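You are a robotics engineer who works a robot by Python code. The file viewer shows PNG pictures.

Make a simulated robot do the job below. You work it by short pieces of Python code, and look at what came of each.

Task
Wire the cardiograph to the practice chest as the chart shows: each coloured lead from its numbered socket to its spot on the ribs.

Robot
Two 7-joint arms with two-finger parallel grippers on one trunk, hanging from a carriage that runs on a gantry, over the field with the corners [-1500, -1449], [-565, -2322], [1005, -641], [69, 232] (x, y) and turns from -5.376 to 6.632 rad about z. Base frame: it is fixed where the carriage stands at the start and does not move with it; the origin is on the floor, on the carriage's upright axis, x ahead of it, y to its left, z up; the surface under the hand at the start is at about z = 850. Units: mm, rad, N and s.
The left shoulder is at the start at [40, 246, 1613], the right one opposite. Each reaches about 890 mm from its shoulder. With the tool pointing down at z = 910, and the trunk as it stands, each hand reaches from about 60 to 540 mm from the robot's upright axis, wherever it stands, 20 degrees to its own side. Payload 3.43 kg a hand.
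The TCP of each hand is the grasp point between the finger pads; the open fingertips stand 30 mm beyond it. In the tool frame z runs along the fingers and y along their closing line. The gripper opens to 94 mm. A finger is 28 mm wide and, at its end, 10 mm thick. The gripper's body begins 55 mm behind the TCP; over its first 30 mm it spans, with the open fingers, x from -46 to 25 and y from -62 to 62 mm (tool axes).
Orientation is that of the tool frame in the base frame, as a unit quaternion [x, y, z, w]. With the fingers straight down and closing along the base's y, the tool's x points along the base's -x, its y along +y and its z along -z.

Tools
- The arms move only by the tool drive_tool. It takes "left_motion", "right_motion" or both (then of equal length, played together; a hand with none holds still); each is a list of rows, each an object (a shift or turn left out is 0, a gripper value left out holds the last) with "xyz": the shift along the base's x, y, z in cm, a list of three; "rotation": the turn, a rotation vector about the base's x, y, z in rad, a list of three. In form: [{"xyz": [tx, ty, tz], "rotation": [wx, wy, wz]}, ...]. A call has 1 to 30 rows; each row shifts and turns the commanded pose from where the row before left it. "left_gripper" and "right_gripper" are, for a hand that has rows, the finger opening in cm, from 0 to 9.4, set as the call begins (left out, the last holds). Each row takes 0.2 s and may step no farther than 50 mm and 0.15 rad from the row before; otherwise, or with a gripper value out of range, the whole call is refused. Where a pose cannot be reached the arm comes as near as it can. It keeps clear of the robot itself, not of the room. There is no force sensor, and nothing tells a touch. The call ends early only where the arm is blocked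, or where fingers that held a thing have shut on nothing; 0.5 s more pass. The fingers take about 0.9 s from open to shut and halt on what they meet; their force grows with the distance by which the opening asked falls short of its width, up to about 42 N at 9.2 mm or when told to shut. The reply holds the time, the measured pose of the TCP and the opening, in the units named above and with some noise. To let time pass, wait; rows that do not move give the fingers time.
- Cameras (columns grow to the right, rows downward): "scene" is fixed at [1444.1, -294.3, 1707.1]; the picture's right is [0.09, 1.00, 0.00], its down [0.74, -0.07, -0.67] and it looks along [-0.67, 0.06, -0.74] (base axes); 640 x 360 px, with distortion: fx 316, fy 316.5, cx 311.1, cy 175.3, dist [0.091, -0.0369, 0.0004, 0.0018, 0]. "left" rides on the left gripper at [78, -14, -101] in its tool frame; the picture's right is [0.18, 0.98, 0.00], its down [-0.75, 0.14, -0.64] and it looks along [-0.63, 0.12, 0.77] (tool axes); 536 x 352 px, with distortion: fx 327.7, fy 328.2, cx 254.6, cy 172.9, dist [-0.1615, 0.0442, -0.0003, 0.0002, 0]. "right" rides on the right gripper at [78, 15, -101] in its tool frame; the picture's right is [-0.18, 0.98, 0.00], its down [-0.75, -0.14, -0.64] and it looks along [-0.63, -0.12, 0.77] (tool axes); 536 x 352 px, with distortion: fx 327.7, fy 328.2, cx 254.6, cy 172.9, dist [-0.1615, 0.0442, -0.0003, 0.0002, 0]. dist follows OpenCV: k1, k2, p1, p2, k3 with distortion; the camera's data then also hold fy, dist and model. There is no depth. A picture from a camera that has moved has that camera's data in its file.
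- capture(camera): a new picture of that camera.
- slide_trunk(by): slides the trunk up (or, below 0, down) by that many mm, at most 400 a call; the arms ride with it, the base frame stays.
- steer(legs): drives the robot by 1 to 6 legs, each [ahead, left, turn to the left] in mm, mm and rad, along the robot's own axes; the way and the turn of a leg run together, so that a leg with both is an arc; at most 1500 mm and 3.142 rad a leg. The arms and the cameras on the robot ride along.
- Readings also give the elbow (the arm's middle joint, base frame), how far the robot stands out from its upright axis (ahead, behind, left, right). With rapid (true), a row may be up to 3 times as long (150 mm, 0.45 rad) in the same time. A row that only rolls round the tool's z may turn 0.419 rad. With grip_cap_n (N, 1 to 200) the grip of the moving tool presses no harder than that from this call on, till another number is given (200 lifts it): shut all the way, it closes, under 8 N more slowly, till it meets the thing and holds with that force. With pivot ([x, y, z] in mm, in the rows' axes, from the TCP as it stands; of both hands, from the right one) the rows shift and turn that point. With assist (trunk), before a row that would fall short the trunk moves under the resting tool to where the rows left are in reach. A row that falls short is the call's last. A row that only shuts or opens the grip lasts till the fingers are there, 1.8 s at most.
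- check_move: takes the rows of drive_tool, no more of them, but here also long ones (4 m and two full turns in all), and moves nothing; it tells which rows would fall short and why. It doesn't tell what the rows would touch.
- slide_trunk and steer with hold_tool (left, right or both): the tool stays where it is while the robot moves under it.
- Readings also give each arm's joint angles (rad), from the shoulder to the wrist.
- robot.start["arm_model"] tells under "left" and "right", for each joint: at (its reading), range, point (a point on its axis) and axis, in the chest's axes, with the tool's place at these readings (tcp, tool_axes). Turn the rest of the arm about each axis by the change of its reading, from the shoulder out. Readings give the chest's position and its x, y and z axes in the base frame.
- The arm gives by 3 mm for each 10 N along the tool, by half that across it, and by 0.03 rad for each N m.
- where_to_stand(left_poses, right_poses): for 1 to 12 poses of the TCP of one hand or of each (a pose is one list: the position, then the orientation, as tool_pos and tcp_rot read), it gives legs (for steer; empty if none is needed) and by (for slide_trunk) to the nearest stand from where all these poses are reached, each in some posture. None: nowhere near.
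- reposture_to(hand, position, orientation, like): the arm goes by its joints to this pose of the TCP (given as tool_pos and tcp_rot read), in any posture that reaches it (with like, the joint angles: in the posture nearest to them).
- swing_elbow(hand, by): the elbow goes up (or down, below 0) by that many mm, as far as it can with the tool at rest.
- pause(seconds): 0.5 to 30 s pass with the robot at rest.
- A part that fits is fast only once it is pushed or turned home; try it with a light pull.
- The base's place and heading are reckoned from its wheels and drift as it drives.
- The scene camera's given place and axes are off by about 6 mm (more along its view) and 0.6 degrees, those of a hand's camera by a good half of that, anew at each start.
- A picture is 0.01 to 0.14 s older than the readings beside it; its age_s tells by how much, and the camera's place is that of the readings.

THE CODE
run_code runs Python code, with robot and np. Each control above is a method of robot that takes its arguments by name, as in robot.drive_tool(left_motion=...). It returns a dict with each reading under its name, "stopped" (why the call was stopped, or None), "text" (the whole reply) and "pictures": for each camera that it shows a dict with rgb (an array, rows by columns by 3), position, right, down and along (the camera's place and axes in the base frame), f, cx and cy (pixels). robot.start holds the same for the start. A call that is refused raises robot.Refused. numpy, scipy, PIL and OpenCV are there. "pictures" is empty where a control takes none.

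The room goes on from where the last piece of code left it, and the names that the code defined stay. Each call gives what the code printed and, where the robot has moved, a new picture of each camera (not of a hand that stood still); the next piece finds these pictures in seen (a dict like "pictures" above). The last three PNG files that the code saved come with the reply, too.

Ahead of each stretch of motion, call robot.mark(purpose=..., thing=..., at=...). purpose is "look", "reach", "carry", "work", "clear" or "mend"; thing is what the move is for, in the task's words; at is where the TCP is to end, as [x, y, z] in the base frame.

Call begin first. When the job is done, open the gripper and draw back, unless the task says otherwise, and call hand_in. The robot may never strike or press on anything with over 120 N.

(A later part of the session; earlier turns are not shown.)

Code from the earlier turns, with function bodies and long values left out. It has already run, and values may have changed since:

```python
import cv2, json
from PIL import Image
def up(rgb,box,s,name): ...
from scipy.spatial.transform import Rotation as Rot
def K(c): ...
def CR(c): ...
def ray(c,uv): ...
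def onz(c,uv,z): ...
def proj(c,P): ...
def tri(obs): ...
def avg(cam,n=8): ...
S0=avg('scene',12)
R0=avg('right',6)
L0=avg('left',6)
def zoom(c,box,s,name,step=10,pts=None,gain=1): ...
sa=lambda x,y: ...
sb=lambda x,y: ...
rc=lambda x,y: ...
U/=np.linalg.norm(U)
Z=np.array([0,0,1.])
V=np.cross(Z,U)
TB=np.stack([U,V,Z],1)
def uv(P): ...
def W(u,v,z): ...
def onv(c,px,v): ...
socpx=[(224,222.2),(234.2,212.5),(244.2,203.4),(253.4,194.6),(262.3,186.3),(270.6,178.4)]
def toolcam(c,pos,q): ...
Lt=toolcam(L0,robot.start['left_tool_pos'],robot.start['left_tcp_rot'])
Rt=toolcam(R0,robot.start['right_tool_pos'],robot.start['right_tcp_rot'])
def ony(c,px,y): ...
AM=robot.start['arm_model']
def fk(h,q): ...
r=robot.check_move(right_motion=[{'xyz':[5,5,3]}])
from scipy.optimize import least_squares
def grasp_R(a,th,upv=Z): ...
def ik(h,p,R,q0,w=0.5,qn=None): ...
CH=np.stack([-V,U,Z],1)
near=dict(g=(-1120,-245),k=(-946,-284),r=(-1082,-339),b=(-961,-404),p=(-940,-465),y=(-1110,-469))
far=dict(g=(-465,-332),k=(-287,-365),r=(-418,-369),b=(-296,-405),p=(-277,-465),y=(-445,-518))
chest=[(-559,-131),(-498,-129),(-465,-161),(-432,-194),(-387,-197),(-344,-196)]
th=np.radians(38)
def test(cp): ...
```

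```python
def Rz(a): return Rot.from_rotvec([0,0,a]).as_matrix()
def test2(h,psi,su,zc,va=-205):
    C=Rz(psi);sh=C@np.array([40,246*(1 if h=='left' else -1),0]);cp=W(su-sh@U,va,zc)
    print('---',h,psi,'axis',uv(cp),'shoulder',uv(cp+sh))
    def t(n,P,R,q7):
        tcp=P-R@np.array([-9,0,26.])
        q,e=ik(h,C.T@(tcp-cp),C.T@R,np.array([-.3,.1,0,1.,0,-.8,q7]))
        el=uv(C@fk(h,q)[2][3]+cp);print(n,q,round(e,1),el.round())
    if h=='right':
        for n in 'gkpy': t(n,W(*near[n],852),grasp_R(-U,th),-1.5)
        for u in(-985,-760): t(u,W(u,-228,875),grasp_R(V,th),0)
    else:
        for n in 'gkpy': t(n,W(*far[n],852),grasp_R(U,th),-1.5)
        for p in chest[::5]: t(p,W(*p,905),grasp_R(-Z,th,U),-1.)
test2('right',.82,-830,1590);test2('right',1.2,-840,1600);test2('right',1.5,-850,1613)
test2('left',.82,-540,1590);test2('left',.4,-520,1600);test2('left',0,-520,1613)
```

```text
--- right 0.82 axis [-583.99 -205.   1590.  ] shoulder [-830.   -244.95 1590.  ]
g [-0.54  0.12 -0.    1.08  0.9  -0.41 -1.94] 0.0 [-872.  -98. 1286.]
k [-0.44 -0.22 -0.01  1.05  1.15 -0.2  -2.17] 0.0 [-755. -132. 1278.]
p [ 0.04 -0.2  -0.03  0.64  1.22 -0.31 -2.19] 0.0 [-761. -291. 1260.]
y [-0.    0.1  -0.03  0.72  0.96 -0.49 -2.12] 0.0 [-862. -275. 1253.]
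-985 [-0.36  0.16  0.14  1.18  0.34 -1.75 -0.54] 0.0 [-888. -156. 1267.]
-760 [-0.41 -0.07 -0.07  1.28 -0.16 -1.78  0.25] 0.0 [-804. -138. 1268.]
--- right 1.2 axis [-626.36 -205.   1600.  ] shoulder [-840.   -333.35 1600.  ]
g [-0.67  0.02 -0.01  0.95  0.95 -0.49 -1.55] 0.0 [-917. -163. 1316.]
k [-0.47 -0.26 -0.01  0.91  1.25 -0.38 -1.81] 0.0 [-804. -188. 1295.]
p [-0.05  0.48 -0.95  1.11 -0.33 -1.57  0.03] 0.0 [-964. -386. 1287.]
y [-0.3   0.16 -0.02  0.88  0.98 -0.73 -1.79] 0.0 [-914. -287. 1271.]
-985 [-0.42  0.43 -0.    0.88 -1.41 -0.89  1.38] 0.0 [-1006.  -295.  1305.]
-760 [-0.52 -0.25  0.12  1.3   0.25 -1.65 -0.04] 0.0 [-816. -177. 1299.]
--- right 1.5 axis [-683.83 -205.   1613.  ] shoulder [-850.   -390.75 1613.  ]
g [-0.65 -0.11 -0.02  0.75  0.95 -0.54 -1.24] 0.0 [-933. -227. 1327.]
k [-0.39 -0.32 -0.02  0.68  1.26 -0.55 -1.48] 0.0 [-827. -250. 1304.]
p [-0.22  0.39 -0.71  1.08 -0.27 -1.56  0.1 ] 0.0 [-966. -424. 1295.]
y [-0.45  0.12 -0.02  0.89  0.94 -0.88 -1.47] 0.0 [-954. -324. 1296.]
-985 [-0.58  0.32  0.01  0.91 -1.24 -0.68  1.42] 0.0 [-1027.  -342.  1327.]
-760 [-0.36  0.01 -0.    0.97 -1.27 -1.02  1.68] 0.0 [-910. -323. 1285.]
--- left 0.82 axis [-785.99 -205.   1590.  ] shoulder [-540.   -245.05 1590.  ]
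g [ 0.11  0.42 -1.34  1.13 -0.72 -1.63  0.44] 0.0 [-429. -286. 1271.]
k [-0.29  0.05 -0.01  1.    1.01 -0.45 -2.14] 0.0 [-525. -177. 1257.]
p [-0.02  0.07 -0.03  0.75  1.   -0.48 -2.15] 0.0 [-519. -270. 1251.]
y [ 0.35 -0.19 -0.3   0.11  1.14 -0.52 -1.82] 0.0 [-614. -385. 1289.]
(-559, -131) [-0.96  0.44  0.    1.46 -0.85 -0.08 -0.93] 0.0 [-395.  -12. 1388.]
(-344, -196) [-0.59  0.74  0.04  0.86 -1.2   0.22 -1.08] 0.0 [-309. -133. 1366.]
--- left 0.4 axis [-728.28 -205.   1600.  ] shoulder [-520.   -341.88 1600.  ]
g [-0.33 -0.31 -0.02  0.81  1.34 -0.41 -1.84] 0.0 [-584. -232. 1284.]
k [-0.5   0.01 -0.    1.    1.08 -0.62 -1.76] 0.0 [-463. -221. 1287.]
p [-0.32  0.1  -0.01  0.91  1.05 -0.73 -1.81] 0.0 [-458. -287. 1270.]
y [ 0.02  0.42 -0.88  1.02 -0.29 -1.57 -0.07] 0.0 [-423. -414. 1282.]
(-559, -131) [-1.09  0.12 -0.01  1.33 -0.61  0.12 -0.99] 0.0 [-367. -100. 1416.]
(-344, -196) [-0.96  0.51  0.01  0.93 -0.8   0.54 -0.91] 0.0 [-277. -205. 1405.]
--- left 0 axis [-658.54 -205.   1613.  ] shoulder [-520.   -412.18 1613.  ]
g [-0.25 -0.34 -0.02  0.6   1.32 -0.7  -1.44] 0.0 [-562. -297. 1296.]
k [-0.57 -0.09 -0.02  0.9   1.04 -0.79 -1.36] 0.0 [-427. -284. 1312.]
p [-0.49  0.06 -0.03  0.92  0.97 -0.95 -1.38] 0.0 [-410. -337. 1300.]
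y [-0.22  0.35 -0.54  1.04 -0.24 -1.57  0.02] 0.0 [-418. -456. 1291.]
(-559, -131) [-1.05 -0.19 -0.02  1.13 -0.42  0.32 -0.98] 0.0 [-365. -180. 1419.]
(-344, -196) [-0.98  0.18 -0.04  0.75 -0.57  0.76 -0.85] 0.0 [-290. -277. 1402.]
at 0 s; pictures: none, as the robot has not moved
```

```python
ST=dict(robot.start)
def upd(r,show=True):
    for k,v in r.items():
        if k!='pictures': ST[k]=v
    if show or r['stopped']: print(r['text'])
    return r
def arc_leg(tx,ty,th_):
    x,y,h=ST['robot x, y, heading'];d=Rz(-h)@np.array([tx-x,ty-y,0]);w=th_-h
    if abs(w)<1e-4: return [float(d[0]),float(d[1]),0.]
    d=Rz(-w/2)@d*(w/2)/np.sin(w/2);return [float(d[0]),float(d[1]),float(w)]
PSI=float(np.arctan2(-V[1],-V[0]))
tgt=W(-580,-205,0)
robot.mark(purpose='reach',thing='purple lead, cardiograph end',at=[float(x) for x in W(-777,-457,1180)])
r=upd(robot.swing_elbow(hand='right',by=75))
print(uv(ST['right_elbow']),arc_leg(tgt[0],tgt[1],PSI))
```

```text
time_s: 0.5
left_tool_pos: [515.5, 44.5, 1249.5]
left_tcp_rot: [0.001, 1.0, 0.0, 0.0]
left_width: 93.9
left_joint angles: [0.4, -0.222, -0.267, 1.539, -0.227, -1.995, 0.543]
left_elbow: [196.6, 164.9, 1322.1]
right_tool_pos: [252.2, -197.0, 1180.4]
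right_tcp_rot: [0.001, 1.0, -0.001, -0.001]
right_width: 94.2
right_joint angles: [-0.483, 0.162, -0.244, 2.354, 0.093, -1.85, 0.201]
right_elbow: [-90.6, -294.2, 1301.4]
right hand out of reach, approached as far as the arm can: row 1
trunk travel left (down, up): [-766.0, 15.0]
robot x, y, heading: [1.5, 1.8, -0.006]
stands out: [569.0, 162.0, 315.0, 357.0]
chest position: [0.7, 0.9, 1613.1]
chest axes: [[1.0, 0.0, 0.0001], [0.0, 1.0, -0.0003], [-0.0001, 0.0003, 1.0]]
[-134.41  276.94 1301.4 ] [430.6537733396145, -463.0281524837309, 0.826209964863321]
at 1 s; pictures: scene
```

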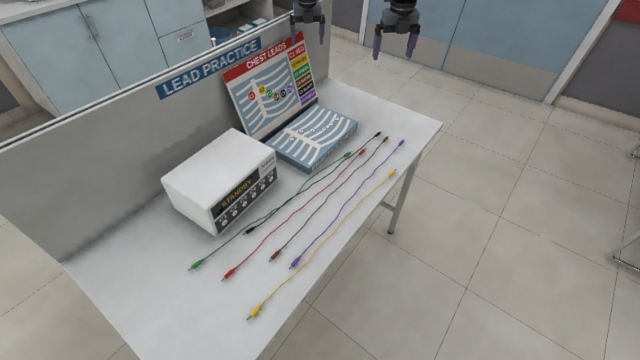

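```python
def chk(rows,h='right'):
    try: return robot.check_move(**{h+'_motion':rows})['text']
    except robot.Refused as e: return 'REF '+str(e)
for row in [{'xyz':[5,0,0]},{'xyz':[0,5,0]},{'xyz':[0,-5,0]},{'xyz':[0,0,3]},{'xyz':[0,0,-3]},{'xyz':[20,0,0]},{'rotation':[0,0,.5]},{'rotation':[0,0,-.5]},{'rotation':[0,.1,0]},{'rotation':[0,-.3,0]},{'rotation':[.3,0,0]},{'rotation':[-.3,0,0]}]:
    print(row,chk([row]))
for p in(.05,.1,.2,.3,.4,.5): print(p,chk([{'rotation':[0,-p,0]},{'rotation':list(Rot.from_rotvec([0,-p,0]).apply([0,0,1.5]))}]))
```

```text
{'xyz': [5, 0, 0]} right hand would fall short: row 1 (row 1: the arm would meet the robot's body; short by 48.0 mm and 0.0 rad; another posture of the arm reaches the last pose; with assist the robot looks for a place from which the rows are in reach)
{'xyz': [0, 5, 0]} every row is in reach
{'xyz': [0, -5, 0]} right hand would fall short: row 1 (row 1: the arm would meet the robot's body; short by 48.0 mm and 0.0 rad; another posture of the arm reaches the last pose; with assist the robot looks for a place from which the rows are in reach)
{'xyz': [0, 0, 3]} right hand would fall short: row 1 (row 1: the arm would meet the robot's body; short by 29.0 mm and 0.0 rad; the last pose is in reach with the trunk moved by -50.0 mm; with assist the robot looks for a place from which the rows are in reach)
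{'xyz': [0, 0, -3]} every row is in reach
{'xyz': [20, 0, 0]} right hand would fall short: row 1 (row 1: the arm would meet the robot's body; short by 198.0 mm and 0.0 rad; another posture of the arm reaches the last pose; with assist the robot looks for a place from which the rows are in reach)
{'rotation': [0, 0, 0.5]} right hand would fall short: row 1 (row 1: the arm would meet the robot's body; short by 0.0 mm and 0.489 rad; another posture of the arm reaches the last pose; with assist the robot looks for a place from which the rows are in reach)
{'rotation': [0, 0, -0.5]} every row is in reach
{'rotation': [0, 0.1, 0]} right hand would fall short: row 1 (row 1: the arm would meet the robot's body; short by 0.0 mm and 0.105 rad; another posture of the arm reaches the last pose; with assist the robot looks for a place from which the rows are in reach)
{'rotation': [0, -0.3, 0]} every row is in reach
{'rotation': [0.3, 0, 0]} right hand would fall short: row 1 (row 1: the arm would meet the robot's body; short by 0.0 mm and 0.297 rad; another posture of the arm reaches the last pose; with assist the robot looks for a place from which the rows are in reach)
{'rotation': [-0.3, 0, 0]} every row is in reach
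0.05 right hand would fall short: row 2 (row 2: the arm would meet the robot's body; short by 0.0 mm and 1.152 rad; another posture of the arm reaches the last pose; with assist the robot looks for a place from which the rows are in reach)
0.1 every row is in reach
0.2 every row is in reach
0.3 every row is in reach
0.4 every row is in reach
0.5 right hand would fall short: row 1 (row 1: the arm can't take that pose from this posture; short by 0.0 mm and 0.087 rad; another posture of the arm reaches the last pose; with assist the robot looks for a place from which the rows are in reach)
at 1 s; pictures: scene
```

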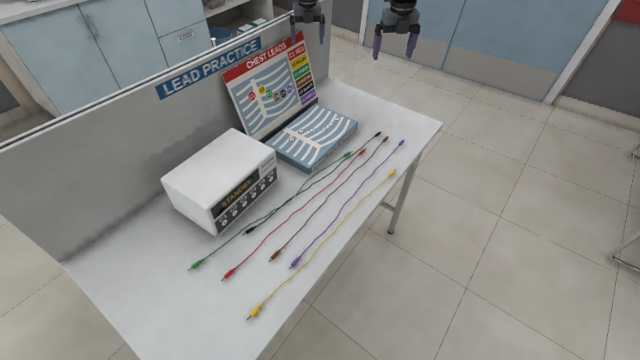

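```python
from scipy.spatial.transform import Slerp
def pose(h): return np.array(ST[h+'_tool_pos'],float),Rot.from_quat(ST[h+'_tcp_rot']).as_matrix()
def rv(R): return Rot.from_matrix(R).as_rotvec()
def RV(v): return Rot.from_rotvec(v).as_matrix()
def path(p0,R0,wps,step=35,rstep=.12,blend=0.8,ease=True):
    "poses along the waypoints, corners rounded, eased at both ends"
    P=[np.array(p0,float)]+[np.array(w[0],float) for w in wps];Rs=[R0]+[w[1] for w in wps]
    d=[max(np.linalg.norm(P[i+1]-P[i])/(wps[i][2] if len(wps[i])>2 else step),np.linalg.norm(rv(Rs[i+1]@Rs[i].T))/rstep,1e-3) for i in range(len(wps))]
    s=np.r_[0,np.cumsum(d)];T=s[-1];sl=Slerp(s,Rot.from_matrix(Rs));P=np.array(P)
    n=max(1,int(np.ceil(T+(1.0 if ease and T>1 else 0))))
    wv=np.ones(n)
    if ease and n>2: wv[0]=wv[-1]=.5
    ts=np.cumsum(wv)/wv.sum()*T;out=[]
    for t in ts:
        b=max(0,min(blend,t,T-t));tt=np.clip(t+np.linspace(-b,b,9),0,T)
        out.append((np.array([np.interp(tt,s,P[:,k]).mean() for k in range(3)]),sl(tt).mean().as_matrix()))
    return out
def torows(p0,R0,ps):
    rows=[]
    for p,R in ps:
        rows.append({'xyz':[float(x) for x in (p-p0)/10],'rotation':[float(x) for x in rv(R@R0.T)]});p0,R0=p,R
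    return rows
def go(h,wps,grip=None,check=True,show=False,frm=None,tail=0,dry=False,**kw):
    p0,R0=frm if frm is not None else pose(h)
    extra={k:kw.pop(k) for k in ['grip_cap_n'] if k in kw}
    rows=torows(p0,R0,path(p0,R0,wps,**kw))+[{'xyz':[0,0,0]}]*tail
    assert len(rows)<=30,len(rows)
    if check or dry:
        t=chk(rows,h)
        if dry: print(len(rows),t);return
        if 'every row' not in t: raise RuntimeError(t)
    a={h+'_motion':rows,**extra}
    if grip is not None: a[h+'_gripper']=grip/10
    r=upd(robot.drive_tool(**a),show)
    p,R=pose(h)
    print(h,len(rows),'rows; uvz',uv(p),'err',uv(p-wps[-1][0]),'rot err mrad',1000*uv(rv(R@wps[-1][1].T)),'w',ST[h+'_width'],'q',ST[h+'_joint angles'],'elbow',uv(ST[h+'_elbow']).round(),'chest z',ST['chest position'][2])
    return r
p,R=pose('right')
R1=RV([0,-.18,0])@R
r=go('right',[(p+[15,25,0],RV([0,-.16,0])@Rz(.1)@R),(p+[40,40,25],RV([0,-.18,0])@Rz(1.5)@R)],grip=34,rstep=.14)
print(r['text'],r['pictures'].keys())
r=upd(robot.swing_elbow(hand='right',by=80))
```

```text
right 13 rows; uvz [-320.69  -86.33 1205.3 ] err [ 0.08 -1.84 -0.1 ] rot err mrad [ 2.   -0.88  7.59] w 34.1 q [-0.4, 0.112, -0.271, 2.361, -0.286, -1.782, -0.937] elbow [-142.  245. 1290.] chest z 1613.1
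time_s: 3.5
left_tool_pos: [515.4, 45.0, 1249.6]
left_tcp_rot: [0.001, 1.0, 0.0, 0.0]
left_width: 93.9
left_joint angles: [0.401, -0.222, -0.267, 1.539, -0.227, -1.995, 0.543]
left_elbow: [196.6, 164.9, 1322.1]
right_tool_pos: [293.4, -155.6, 1205.3]
right_tcp_rot: [-0.681, 0.727, -0.062, 0.065]
right_width: 34.1
right_joint angles: [-0.4, 0.112, -0.271, 2.361, -0.286, -1.782, -0.937]
right_elbow: [-63.5, -276.0, 1290.5]
right joints allow a turn about the tool's z of: [0.524, -2.094]
trunk travel left (down, up): [-766.0, 15.0]
robot x, y, heading: [1.5, 1.8, -0.006]
stands out: [569.0, 139.0, 315.0, 340.0]
chest position: [0.6, 1.2, 1613.1]
chest axes: [[1.0, 0.0, 0.0], [0.0, 1.0, 0.0001], [0.0, -0.0001, 1.0]] dict_keys([])
time_s: 5.8
left_tool_pos: [515.7, 44.8, 1249.6]
left_tcp_rot: [0.001, 1.0, 0.0, 0.0]
left_width: 93.9
left_joint angles: [0.4, -0.222, -0.269, 1.539, -0.229, -1.995, 0.543]
left_elbow: [196.6, 164.9, 1322.1]
right_tool_pos: [294.4, -156.7, 1206.1]
right_tcp_rot: [-0.68, 0.728, -0.064, 0.066]
right_width: 34.1
right_joint angles: [0.473, 0.717, -1.504, 2.313, 1.445, -1.904, -1.424]
right_elbow: [165.5, -446.5, 1370.5]
trunk travel left (down, up): [-766.0, 15.0]
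robot x, y, heading: [1.5, 1.8, -0.006]
stands out: [569.0, 94.0, 315.0, 513.0]
chest position: [0.8, 1.1, 1613.0]
chest axes: [[1.0, 0.0, 0.0003], [0.0, 1.0, -0.0001], [-0.0003, 0.0001, 1.0]]
at 6 s; pictures: scene, right
```

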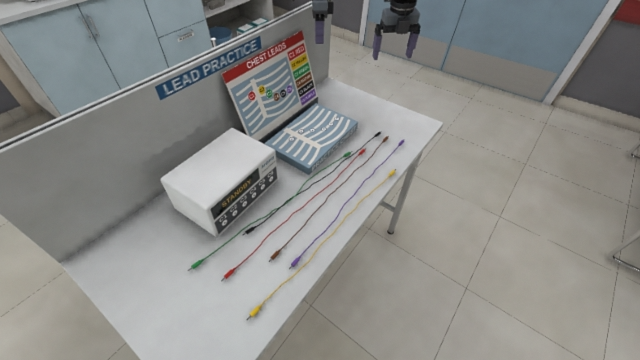

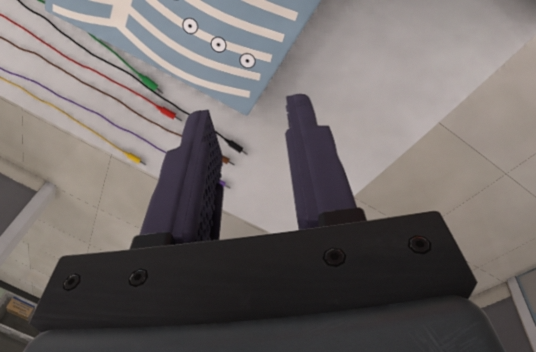

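```python
PIC={}
def snap(h,name,n=5):
    c=avg(h,n);c['tp'],c['tR']=pose(h);c['w']=ST[h+'_width'];c['q']=np.array(ST[h+'_joint angles']);c['hand']=h;PIC[name]=c;return c
snap('right','r_pre1')
robot.mark(purpose='reach',thing='purple lead, cardiograph end',at=[float(x) for x in W(-737,-499,1206)])
r=upd(robot.steer(legs=[arc_leg(tgt[0],tgt[1],PSI)]))
print(uv(ST['chest position']),uv(ST['right_tool_pos']),uv(ST['right_elbow']),uv(ST['left_tool_pos']))
```

```text
time_s: 9.4
left_tool_pos: [879.1, 179.4, 1250.7]
left_tcp_rot: [-0.41, 0.912, 0.0, 0.0]
left_width: 93.9
left_joint angles: [0.401, -0.222, -0.267, 1.538, -0.227, -1.995, 0.543]
left_elbow: [578.2, 19.6, 1320.4]
right_tool_pos: [882.8, -121.2, 1205.8]
right_tcp_rot: [0.918, -0.386, 0.03, -0.085]
right_width: 34.1
right_joint angles: [0.469, 0.717, -1.501, 2.313, 1.442, -1.908, -1.422]
right_elbow: [1014.5, -408.0, 1367.2]
trunk travel left (down, up): [-766.0, 15.0]
robot x, y, heading: [572.5, -234.7, 0.847]
stands out: [569.0, 94.0, 315.0, 513.0]
chest position: [570.9, -236.5, 1613.8]
chest axes: [[0.6635, 0.7482, -0.0001], [-0.7482, 0.6635, 0.0002], [0.0002, -0.0001, 1.0]]
[-578.8  -216.44 1613.8 ] [-728.25 -513.5  1205.8 ] [-1020.18  -393.59  1367.2 ] [-520.51 -730.8  1250.7 ]
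at 9 s; pictures: scene, right, left
```

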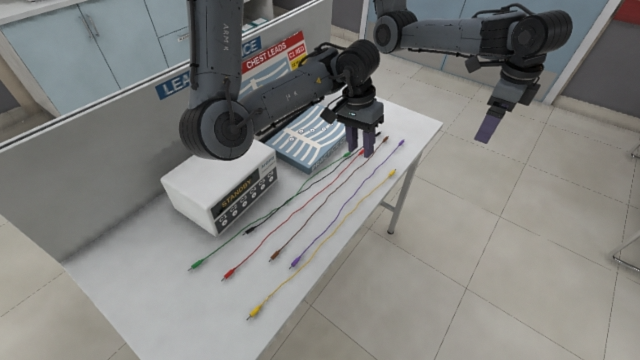

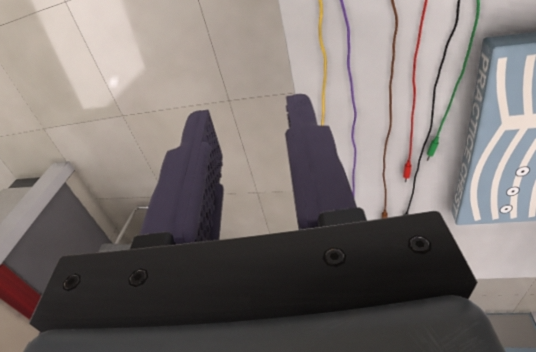

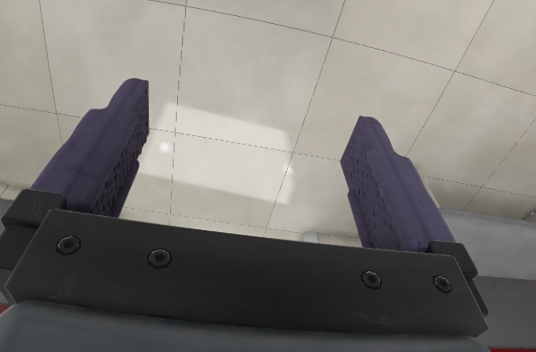

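```python
snap('right','r0')
th=np.radians(40)
def chestT(): return np.array(ST['chest position']),np.array(ST['chest axes']).T
def ikw(h,p,R,q0):
    cp,C=chestT();q,e=ik(h,C.T@(p-cp),C.T@R,np.array(q0,float));return q,e,uv(C@fk(h,q)[2][3]+cp)
def jpath(h,q1,n=8):
    cp,C=chestT();q0=np.array(ST[h+'_joint angles'])
    for t in np.linspace(0,1,n):
        q=q0+(q1-q0)*t;p,R,pts,_=fk(h,q);print(uv(C@p+cp).round(),uv(C@R[:,2]),uv(C@pts[3]+cp).round(),q)
Rg=grasp_R(-U,th);ph=W(-785,-430,1080)
q,e,el=ikw('right',ph,Rg,[-.3,0,0,1.8,1.,-1,-2.]);print(q,e,el)
jpath('right',q)
```

```text
[-0.52 -0.4  -0.31  1.71  1.47 -0.22 -2.75] 46.91434751806549 [-685.95 -131.5  1331.76]
[-728. -514. 1206.] [ 0.   -0.18 -0.98] [-1020.  -394.  1369.] [ 0.47  0.72 -1.5   2.31  1.44 -1.91 -1.42]
[-680. -558. 1207.] [ 0.1  -0.36 -0.93] [-975. -371. 1329.] [ 0.33  0.56 -1.33  2.23  1.45 -1.67 -1.61]
[-658. -594. 1208.] [ 0.1  -0.51 -0.85] [-927. -337. 1298.] [ 0.19  0.4  -1.16  2.14  1.45 -1.43 -1.8 ]
[-664. -618. 1199.] [ 0.01 -0.6  -0.8 ] [-877. -296. 1279.] [ 0.04  0.24 -0.99  2.05  1.45 -1.19 -1.99]
[-693. -618. 1174.] [-0.16 -0.61 -0.77] [-828. -251. 1274.] [-0.1   0.08 -0.82  1.97  1.46 -0.95 -2.18]
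[-735. -587. 1136.] [-0.37 -0.52 -0.77] [-779. -206. 1281.] [-0.24 -0.08 -0.65  1.88  1.46 -0.71 -2.37]
[-777. -520. 1095.] [-0.57 -0.34 -0.75] [-731. -165. 1301.] [-0.38 -0.24 -0.48  1.79  1.46 -0.46 -2.56]
[-807. -422. 1065.] [-0.73 -0.12 -0.67] [-686. -131. 1332.] [-0.52 -0.4  -0.31  1.71  1.47 -0.22 -2.75]
at 9 s; pictures: none, as the robot has not moved
```

```python
for u_,t_,z_ in [(-850,45,1050),(-860,48,1050),(-880,45,1030)]:
    Rg=grasp_R(-U,np.radians(t_));ph=W(u_,-420,z_)
    q,e,el=ikw('right',ph,Rg,[-.3,0,0,1.8,1.,-1,-2.]);print(q,e,el)
def simcam(h,p,R):
    t=Rt if h=='right' else Lt;c=dict(t);c['position']=p+R@t['position']
    for k in ['right','down','along']: c[k]=R@t[k]
    return c
Rg=grasp_R(-U,np.radians(46));ph=W(-860,-420,1050)
c=simcam('right',ph,Rg)
print(proj(c,[W(u,-209,877) for u in np.linspace(-985,-760,6)]));print(proj(c,[W(*p,852) for p in near.values()]))
q,e,el=ikw('right',ph,Rg,[-.3,0,0,1.8,1.,-1,-2.]);print(q,e,el);jpath('right',q)
```

```text
[-0.46 -0.4  -0.15  1.71  1.45 -0.34 -2.83] 0.0017918079892361742 [-689.86 -150.23 1321.95]
[-0.47 -0.4  -0.12  1.76  1.41 -0.4  -2.87] 0.001525391467449833 [-691.03 -145.92 1323.11]
[-0.44 -0.38 -0.06  1.67  1.35 -0.37 -2.79] 0.0011056330792684715 [-698.76 -153.15 1316.93]
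[[476.06  19.43]
 [487.05  63.35]
 [497.32 109.51]
 [506.5  157.35]
 [514.4  206.09]
 [521.02 254.98]]
[[401.74 -74.4 ]
 [402.    75.99]
 [324.76 -33.66]
 [282.14  79.26]
 [226.26 108.67]
 [206.06 -32.51]]
[-0.46 -0.4  -0.12  1.73  1.42 -0.36 -2.85] 0.0015724054921507828 [-690.79 -148.08 1322.36]
[-728. -514. 1206.] [ 0.   -0.18 -0.98] [-1020.  -394.  1369.] [ 0.47  0.72 -1.5   2.31  1.44 -1.91 -1.42]
[-682. -566. 1214.] [ 0.1  -0.37 -0.92] [-975. -374. 1330.] [ 0.34  0.56 -1.3   2.23  1.44 -1.69 -1.63]
[-666. -610. 1221.] [ 0.11 -0.52 -0.85] [-927. -344. 1300.] [ 0.2   0.4  -1.11  2.15  1.44 -1.47 -1.83]
[-681. -640. 1214.] [ 0.01 -0.61 -0.8 ] [-879. -306. 1281.] [ 0.07  0.24 -0.91  2.07  1.43 -1.25 -2.03]
[-722. -644. 1187.] [-0.16 -0.6  -0.78] [-830. -265. 1274.] [-0.06  0.08 -0.71  1.98  1.43 -1.03 -2.24]
[-775. -610. 1141.] [-0.37 -0.49 -0.79] [-782. -222. 1279.] [-0.2  -0.08 -0.52  1.9   1.43 -0.8  -2.44]
[-825. -534. 1090.] [-0.56 -0.27 -0.79] [-735. -182. 1295.] [-0.33 -0.24 -0.32  1.82  1.42 -0.58 -2.65]
[-860. -420. 1050.] [-0.69 -0.   -0.72] [-691. -148. 1322.] [-0.46 -0.4  -0.12  1.73  1.42 -0.36 -2.85]
at 9 s; pictures: none, as the robot has not moved
```

```python
GP=np.array([-9,0,26.])
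def seq(h,ps):
    p0,R0=pose(h);return chk(torows(p0,R0,ps),h)
def at(P,R,g=None): return (np.array(P)-R@(GP if g is None else g),R)
for t_ in (40,45):
  th=np.radians(t_);Rp=grasp_R(-U,th);Ri=grasp_R(V,th)
  hov=(W(-875,-425,1040),grasp_R(-U,np.radians(46)))
  for n,u in zip('pkbgyr',np.linspace(-760,-985,6)):
    print(t_,n,seq('right',[hov,at(W(*near[n],852),Rp),at(W(*near[n],900),Rp),at(W(u,-290,885),Ri),at(W(u,-228,877),Ri),at(W(u,-270,930),Ri)]))
```

```text
40 p right hand would fall short: row 1, 6 (row 1: the arm would meet the robot's body; short by 20.0 mm and 0.07 rad; another posture of the arm reaches the last pose; with assist the robot looks for a place from which the rows are in reach)
40 k right hand would fall short: row 1, 6 (row 1: the arm would meet the robot's body; short by 20.0 mm and 0.07 rad; another posture of the arm reaches the last pose; with assist the robot looks for a place from which the rows are in reach)
40 b right hand would fall short: row 1, 6 (row 1: the arm would meet the robot's body; short by 20.0 mm and 0.07 rad; another posture of the arm reaches the last pose; with assist the robot looks for a place from which the rows are in reach)
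40 g right hand would fall short: row 1, 6 (row 1: the arm would meet the robot's body; short by 20.0 mm and 0.07 rad; another posture of the arm reaches the last pose; with assist the robot looks for a place from which the rows are in reach)
40 y right hand would fall short: row 1, 6 (row 1: the arm would meet the robot's body; short by 20.0 mm and 0.07 rad; another posture of the arm reaches the last pose; with assist the robot looks for a place from which the rows are in reach)
40 r right hand would fall short: row 1 (row 1: the arm would meet the robot's body; short by 20.0 mm and 0.07 rad; another posture of the arm reaches the last pose; with assist the robot looks for a place from which the rows are in reach)
45 p right hand would fall short: row 1, 6 (row 1: the arm would meet the robot's body; short by 20.0 mm and 0.07 rad; another posture of the arm reaches the last pose; with assist the robot looks for a place from which the rows are in reach)
45 k right hand would fall short: row 1, 6 (row 1: the arm would meet the robot's body; short by 20.0 mm and 0.07 rad; another posture of the arm reaches the last pose; with assist the robot looks for a place from which the rows are in reach)
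45 b right hand would fall short: row 1, 6 (row 1: the arm would meet the robot's body; short by 20.0 mm and 0.07 rad; another posture of the arm reaches the last pose; with assist the robot looks for a place from which the rows are in reach)
45 g right hand would fall short: row 1, 6 (row 1: the arm would meet the robot's body; short by 20.0 mm and 0.07 rad; another posture of the arm reaches the last pose; with assist the robot looks for a place from which the rows are in reach)
45 y right hand would fall short: row 1 (row 1: the arm would meet the robot's body; short by 20.0 mm and 0.07 rad; another posture of the arm reaches the last pose; with assist the robot looks for a place from which the rows are in reach)
45 r right hand would fall short: row 1 (row 1: the arm would meet the robot's body; short by 20.0 mm and 0.07 rad; another posture of the arm reaches the last pose; with assist the robot looks for a place from which the rows are in reach)
at 9 s; pictures: scene
```

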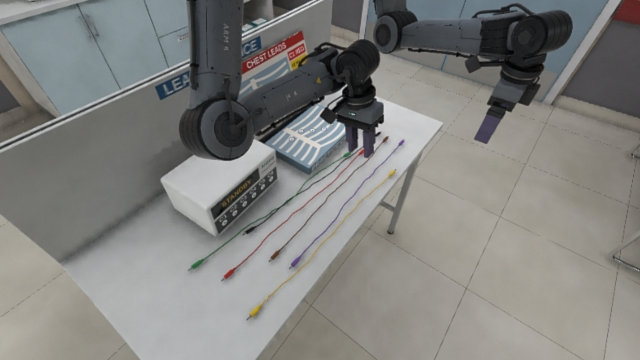

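```python
th=np.radians(40);Rp=grasp_R(-U,th);Ri=grasp_R(V,th)
hov=(W(-885,-425,1040),grasp_R(-U,np.radians(54)))
t=seq('right',[hov,at(W(*near['p'],900),Rp),at(W(*near['p'],852),Rp),at(W(*near['p'],900),Rp),at(W(-760,-290,885),Ri),at(W(-760,-228,877),Ri)]);print(t)
if 'every' in t:
    robot.mark(purpose='reach',thing='purple lead, cardiograph end',at=[float(x) for x in hov[0]])
    go('right',[hov],step=42)
    c=snap('right','r1');zoom(c,(0,0,536,352),3,'a.png',20)
```

```text
every row is in reach
right 7 rows; uvz [-886.21 -425.21 1039.4 ] err [-1.21 -0.21 -0.6 ] rot err mrad [-1.63  0.27  3.78] w 34.1 q [0.255, 0.798, -1.618, 1.852, 1.054, -1.812, -1.129] elbow [-1041.  -332.  1362.] chest z 1613.3
at 11 s; pictures: scene, right, a.png
```

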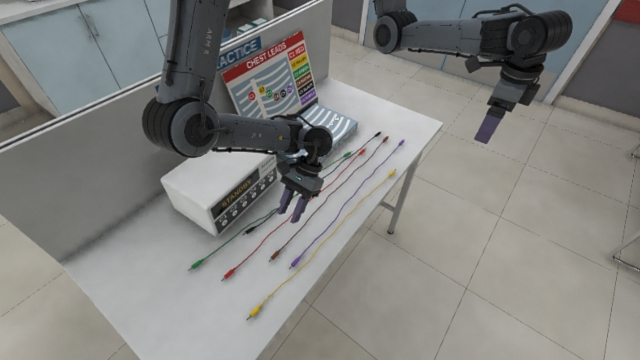

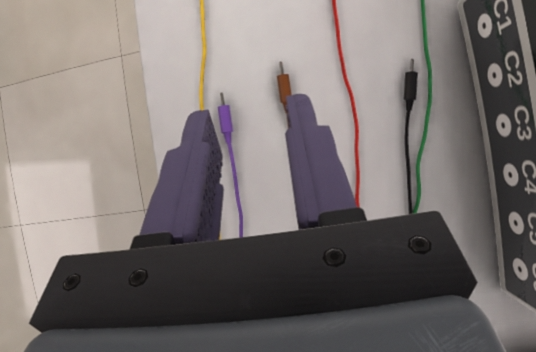

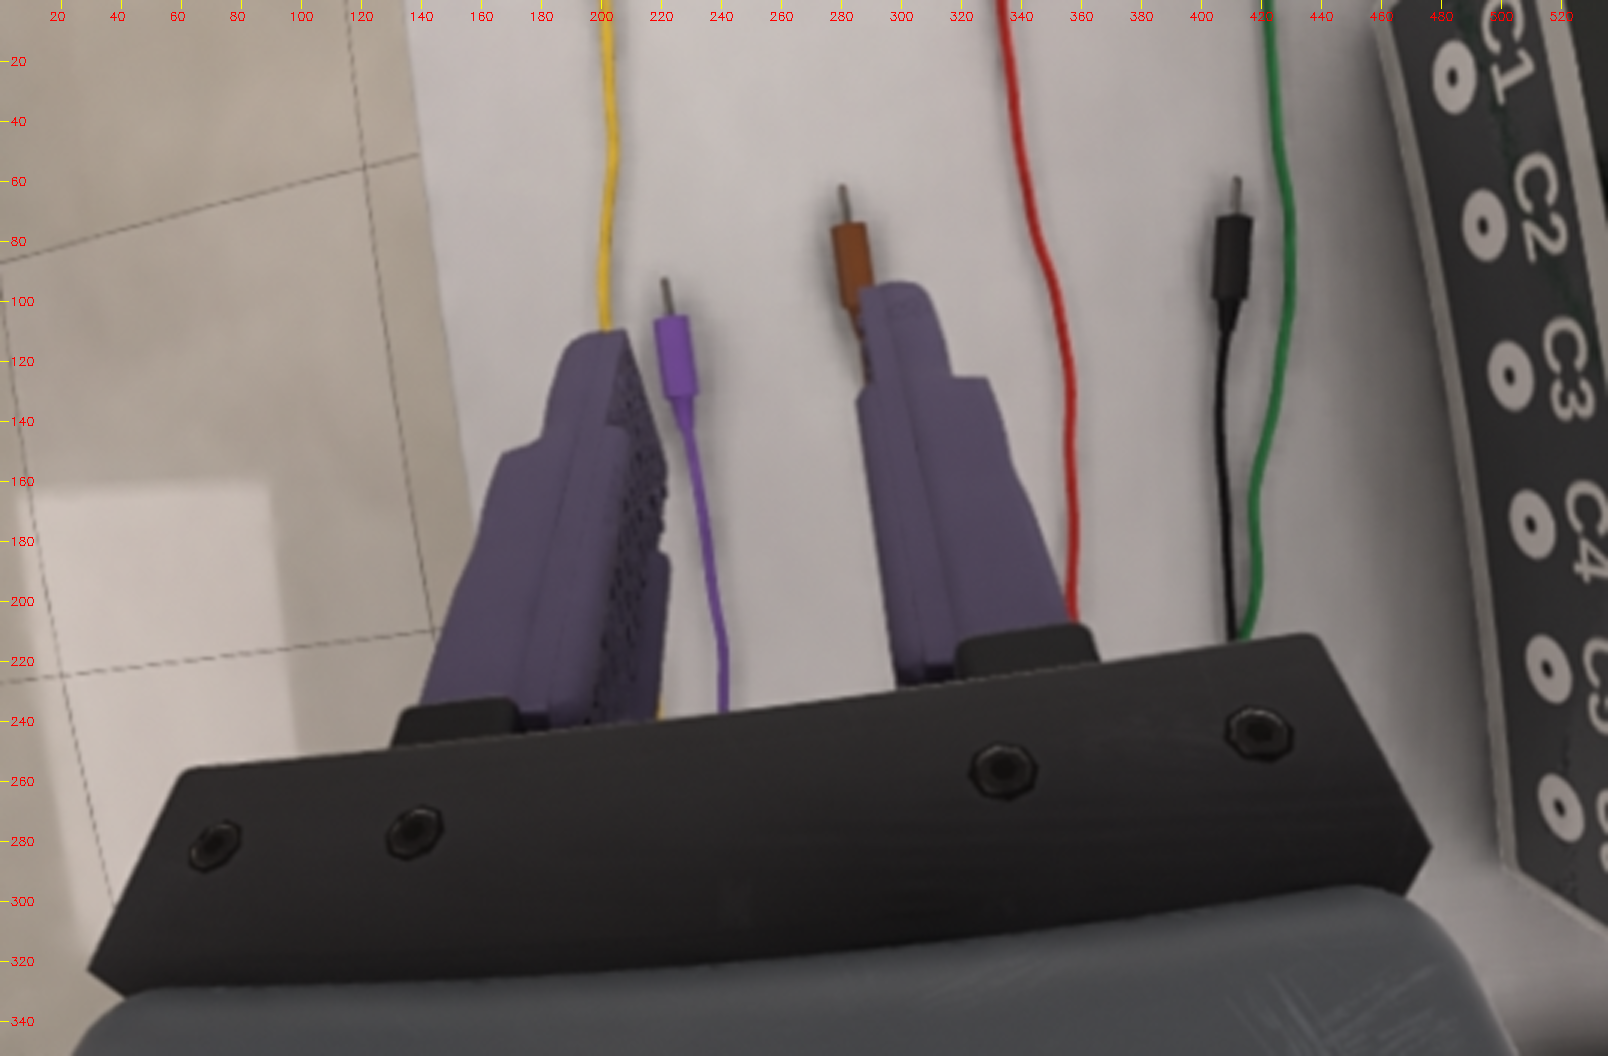

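```python
def tiles(items,name,r=12,s=14,cols=4,gain=1.6):
    ims=[]
    for c,p in items:
        x0,y0=int(round(p[0]))-r,int(round(p[1]))-r
        rgb=np.pad(c['rgb'],((60,60),(60,60),(0,0)))[y0+60:y0+60+2*r+1,x0+60:x0+60+2*r+1]
        im=cv2.resize(rgb,None,fx=s,fy=s,interpolation=cv2.INTER_CUBIC);im=(255*(im/255.)**(1/gain)).astype(np.uint8)
        for x in range(x0,x0+2*r+1):
            if x%5==0: X=int((x-x0+.5)*s);cv2.line(im,(X,0),(X,8),(255,255,0),1);cv2.putText(im,str(x),(X-12,20),0,.4,(255,0,0),1)
        for y in range(y0,y0+2*r+1):
            if y%5==0: Y=int((y-y0+.5)*s);cv2.line(im,(0,Y),(8,Y),(255,255,0),1);cv2.putText(im,str(y),(10,Y+4),0,.4,(255,0,0),1)
        cv2.drawMarker(im,(int((p[0]-x0+.5)*s),int((p[1]-y0+.5)*s)),(0,255,255),cv2.MARKER_CROSS,11,1)
        ims.append(np.pad(im,((2,2),(2,2),(0,0))))
    while len(ims)%cols: ims.append(np.zeros_like(ims[0]))
    Image.fromarray(np.vstack([np.hstack(ims[i:i+cols]) for i in range(0,len(ims),cols)])).save(name)
tiles([(R0,(147.5,120.7)),(R0,(165.9,161.5)),(R0,(353.5,84.3)),(R0,(351.9,129.5)),(PIC['r0'],(208,109)),(PIC['r0'],(222,155)),(PIC['r0'],(286,95.5)),(PIC['r0'],(289,128)),
 (L0,(147.5,80.5)),(L0,(148.5,130)),(L0,(359.5,115.5)),(L0,(340,161))],'a.png')
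zoom(PIC['r1'],(200,50,310,150),10,'b.png',10,gain=1.4)
zoom(PIC['r1'],(460,0,536,150),8,'c.png',10,gain=1.4)
for n in PIC:
    c=PIC[n];t=toolcam(c,c['tp'],Rot.from_matrix(c['tR']).as_quat());print(n,t['position'],[round(float(x),4) for x in np.r_[t['right'],t['along']]])
socr1=[(483.7,25),(494,74.7),(502.5,124.6),(509.7,174),(515.4,222),(519.4,268.5)]
for a,b in zip(socpx,socr1):
    P,e=tri([(S0,a),(PIC['r1'],b)]);print(uv(P),e)
for a,b in [(sb(728,760),(224.7,118)),(sb(625,727),(283.7,88)),(sb(500,603),(410,85))]:
    P,e=tri([(S0,a),(PIC['r1'],b)]);print(uv(P),e)
```

```text
r_pre1 [  78.34   13.5  -100.47] [-0.1858, 0.9827, -0.0005, -0.6319, -0.119, 0.7658]
r0 [  77.93   14.25 -101.32] [-0.1814, 0.9834, -0.0001, -0.6308, -0.1164, 0.7672]
r1 [  78.51   15.57 -101.7 ] [-0.1827, 0.9832, -0.0011, -0.6296, -0.1162, 0.7682]
[-978.97 -210.39  866.7 ] [3.5, 3.5]
[-932.45 -204.96  862.26] [3.5, 3.5]
[-884.75 -199.89  857.28] [3.1, 3.1]
[-834.87 -191.39  848.48] [3.1, 3.1]
[-780.06 -178.28  832.66] [2.7, 2.7]
[-702.18 -139.87  780.19] [2.6, 2.6]
[-933.12 -465.42  847.15] [5.4, 5.4]
[-953.52 -402.74  842.65] [5.9, 5.9]
[-937.78 -276.61  834.35] [4.3, 4.3]
at 11 s; pictures: a.png, b.png, c.png
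```

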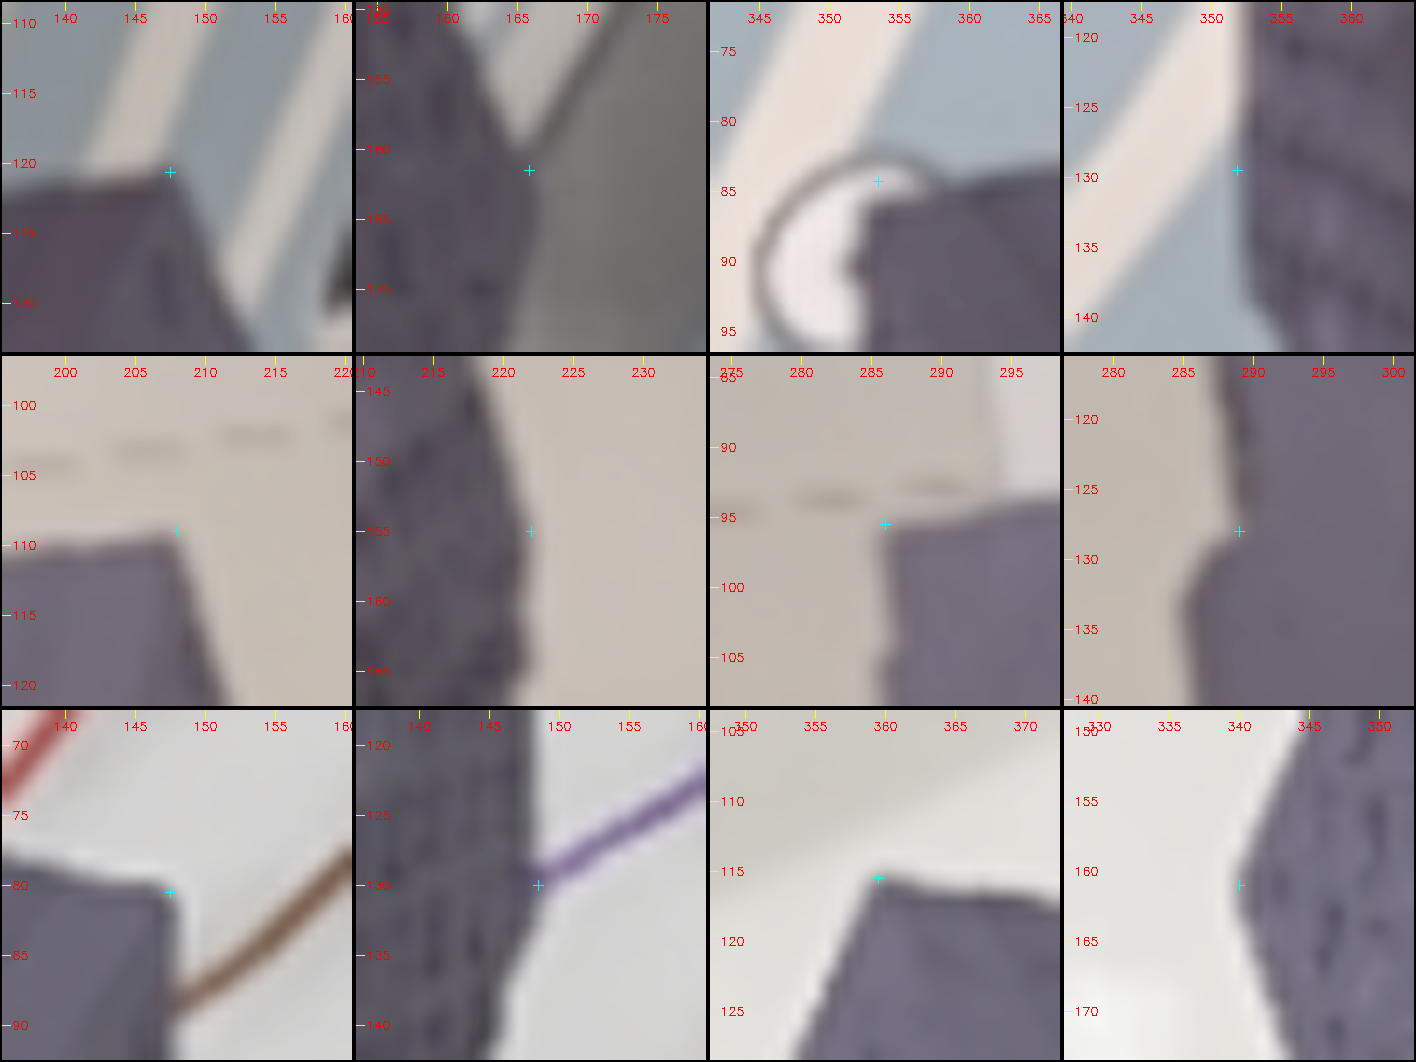

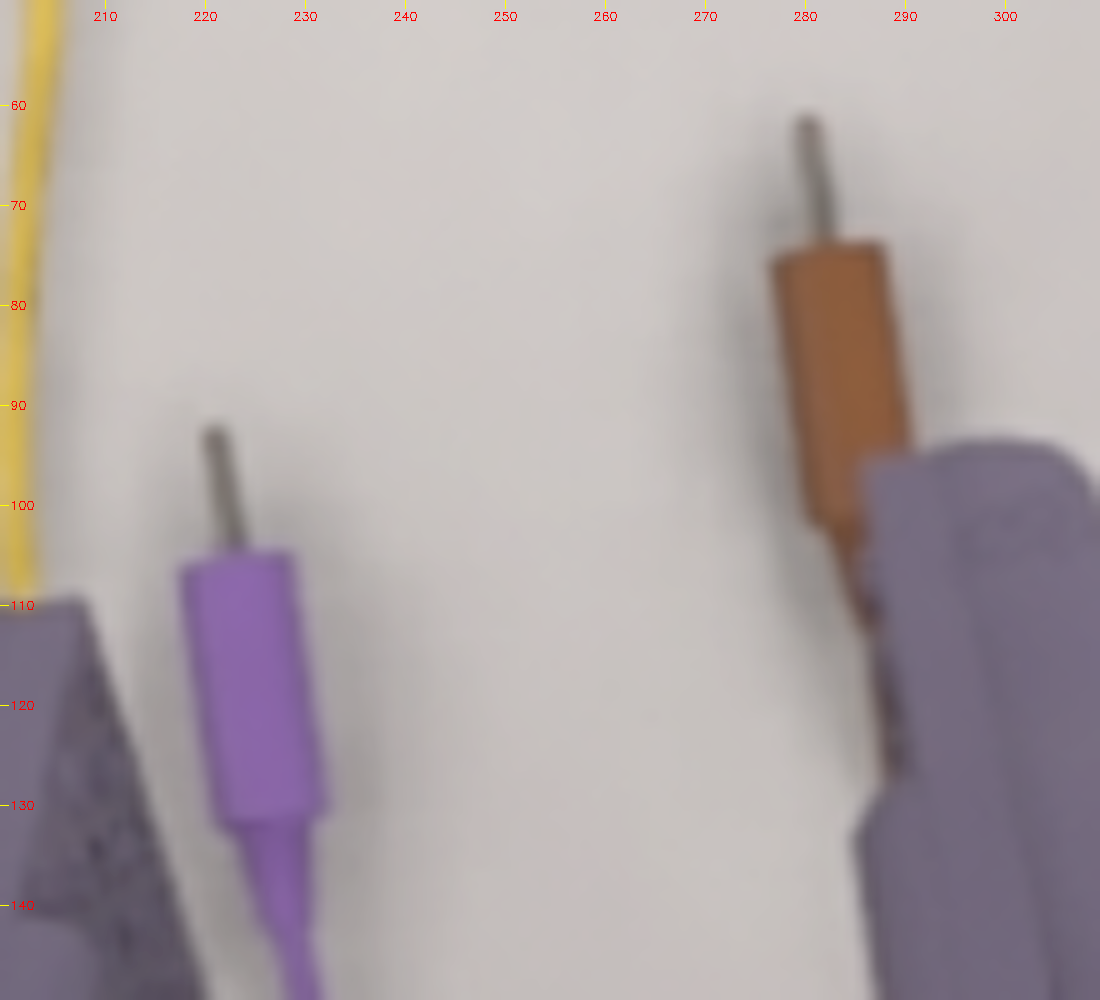

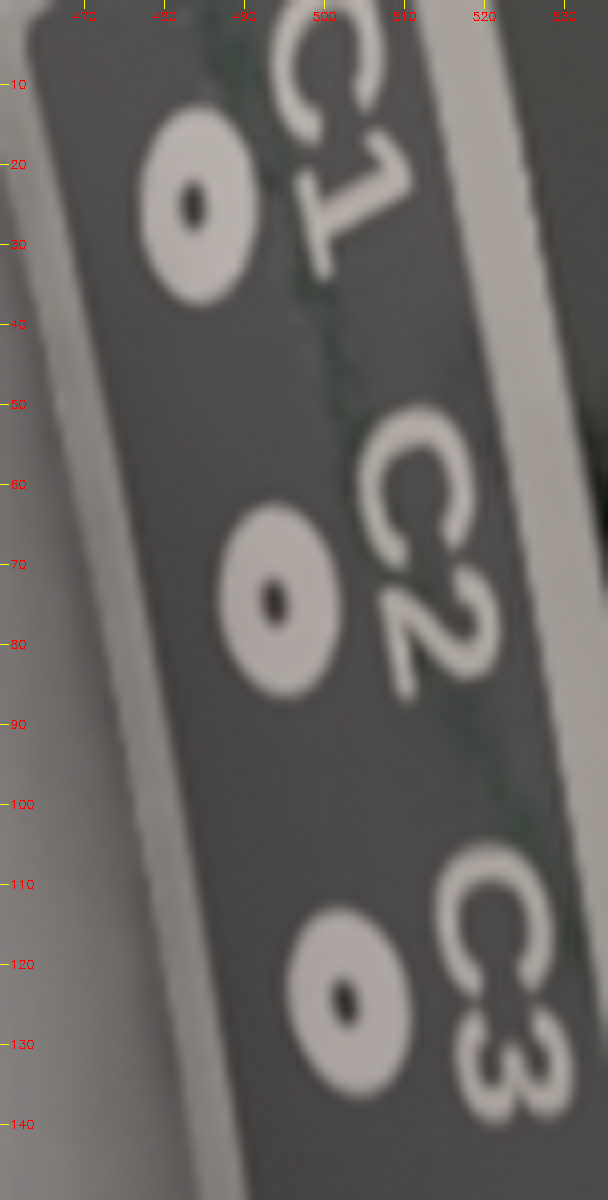

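```python
def nominal(h):
    s=1 if h=='right' else -1;a=np.radians(10.5)*s;t=np.radians(40)
    rad=np.array([np.cos(a),np.sin(a),0]);right=np.array([-np.sin(a),np.cos(a),0]);al=-np.sin(t)*rad+np.cos(t)*Z
    return 79.3*rad+[0,0,-101.],np.stack([right,np.cross(al,right),al],1)
DEL={'right':np.zeros(6),'left':np.zeros(6)}
def mk(c,p,R):
    d=dict(c);d['position']=p;d['right'],d['down'],d['along']=R.T;return d
def tcam(h,d=None):
    d=DEL[h] if d is None else d;p,R=nominal(h);return mk({k:R0[k] for k in['f','fy','cx','cy','dist']},p+d[:3],R@RV(d[3:]))
def toolof(c):
    p,R=nominal(c['hand']);Rc=Rot.from_matrix(CR(c)).as_matrix();Rt_=Rc@R.T;return c['position']-Rt_@p,Rt_
def cal(c,d=None,e=None):
    p,R=toolof(c)
    if e is not None: p=p+e[:3];R=RV(e[3:])@R
    t=tcam(c['hand'],d);return mk(c,p+R@t['position'],R@CR(t))
R0['hand']='right';L0['hand']='left'
FO={'right':[(94.2,-1,1,(147.6,121.2),.5),(94.2,-1,-1,(166.8,163.5),1.5),(94.2,1,1,(352.2,85.8),.5),(94.2,1,-1,(352.8,138),1.5),(34.1,-1,1,(208,109.2),.5),(34.1,-1,-1,(222,154.5),1.5),(34.1,1,1,(285.7,95.8),.5)],
'left':[(93.9,-1,1,(147.9,80.4),.5),(93.9,-1,-1,(148.7,131.5),1.5),(93.9,1,1,(359.3,115.2),.5),(93.9,1,-1,(339.6,160.5),1.5)]}
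def fres(h,d,g):
    c=tcam(h,d)
    return np.concatenate([(proj(c,[sx*g[0],sy*(w/2+g[1]),g[2]])[0]-px)/sg for w,sy,sx,px,sg in FO[h]]+[d[:3]/3,d[3:]/.005])
def f(x): return np.r_[fres('right',x[:6],x[12:]),fres('left',x[6:12],x[12:]),(x[12]-13.5)/1,x[13]/.5,(x[14]-30)/.5]
s=least_squares(f,np.r_[np.zeros(12),13,0,30]);print(s.x[:3],s.x[3:6]*1e3,s.x[6:9],s.x[9:12]*1e3,s.x[12:]);print(s.fun)
DEL['right']=s.x[:6].copy();DEL['left']=s.x[6:12].copy()
c1=cal(PIC['r1']);c0=cal(PIC['r0'])
for z in (850,855):
    print([uv(onz(c1,p,z)) for p in [(220.9,92),(223.2,105.3),(226.8,131.8)]])
for a,b in [((551,715),(574,438)),((820,592),(883,226)),((1066,686),(1125,273)),((1114,714),(1148,315))]:
    print(tri([(S0,sa(*a)),(cal(R0),rc(*b))]))
tiles([(PIC['r_pre1'],(190,25)),(PIC['r_pre1'],(218,44)),(PIC['r_pre1'],(248,60)),(PIC['r_pre1'],(241,149)),(R0,rc(777,341)),(R0,rc(831,287)),(R0,rc(883,226)),(R0,rc(1140,262))],'a.png',r=14,s=12)
```

```text
[ 3.34  1.86 -1.54] [1.52 0.27 2.92] [-0.07  1.24  1.25] [-0.24  0.02  1.4 ] [13.4   0.7  30.01]
[-0.21 -1.09 -0.05  0.46  0.64 -0.02  0.09 -1.52  0.33  0.34  0.25  0.63 -0.83  0.81  1.11  0.62 -0.51  0.3   0.05  0.58  0.13 -0.24 -0.1   0.38 -0.14  0.11
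  0.16  0.04 -0.02  0.41  0.42 -0.05  0.    0.28 -0.1   1.4   0.02]
[array([-957.69, -466.88,  850.  ]), array([-944.23, -466.55,  850.  ]), array([-917.72, -466.9 ,  850.  ])]
[array([-956.67, -465.96,  855.  ]), array([-943.42, -465.63,  855.  ]), array([-917.32, -465.97,  855.  ])]
(array([ 496.51, -285.14,  882.72]), [1.7, 1.7])
(array([382.65, -89.59, 882.69]), [3.1, 3.1])
(array([456.83,  73.26, 847.92]), [3.4, 3.4])
(array([491.08,  96.43, 849.23]), [1.7, 1.7])
at 11 s; pictures: a.png
```

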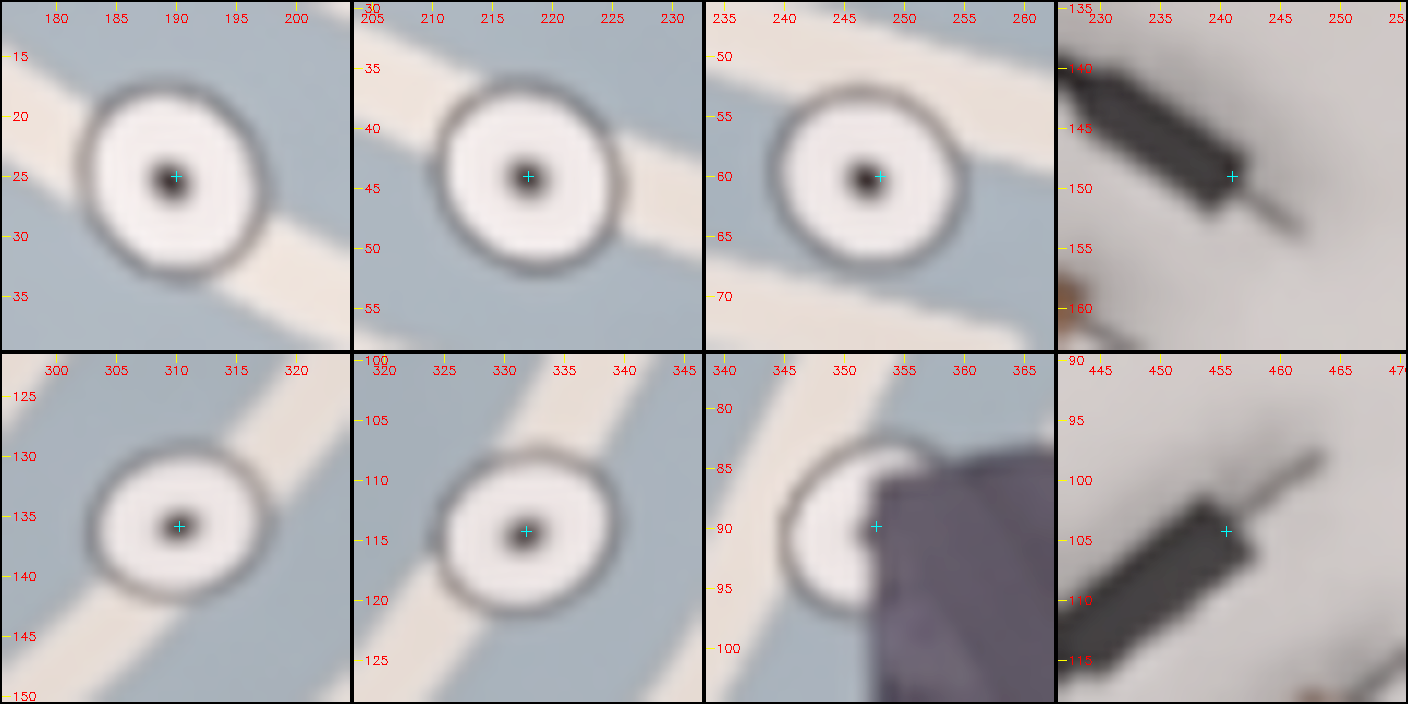

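```python
for a,b in [((189.4,25.4),(310.1,135.9)),((217.8,44.2),(331.6,114.4)),((246.7,60.3),(352.7,89.8)),((246.9,154.1),(463.8,97.7))]:
    P,e=tri([(cal(PIC['r_pre1']),a),(cal(R0),b)]);print(uv(P),e)
CORN=np.array([-13.4,0,30.])
ZT=847.
hov2=at(W(-944.5+19.5+24,-466.7,ZT+32),Rp,CORN)
robot.mark(purpose='reach',thing='purple lead, cardiograph end',at=[float(x) for x in hov2[0]])
go('right',[hov2],grip=23,step=42)
c=snap('right','r2');zoom(c,(0,0,536,352),3,'a.png',20);zoom(c,(200,20,400,150),7,'b.png',10,gain=1.4)
print(uv(toolof(c)[0]),uv(c['tp']))
```

```text
[-425.88 -194.23  889.18] [2.3, 2.3]
[-382.01 -198.34  887.99] [2.5, 2.5]
[-338.01 -198.86  886.12] [2.5, 2.5]
[-255.28 -375.18  849.06] [2.8, 2.8]
right 5 rows; uvz [-883.89 -468.45  910.8 ] err [ 2.74 -1.75  2.25] rot err mrad [ 5.32 -0.04 -4.3 ] w 23.0 q [0.14, 0.339, -1.333, 1.011, 0.843, -1.559, -1.14] elbow [-907. -319. 1287.] chest z 1613.4
[-884.9  -467.09  908.25] [-883.89 -468.45  910.8 ]
at 13 s; pictures: scene, right, a.png, b.png
```

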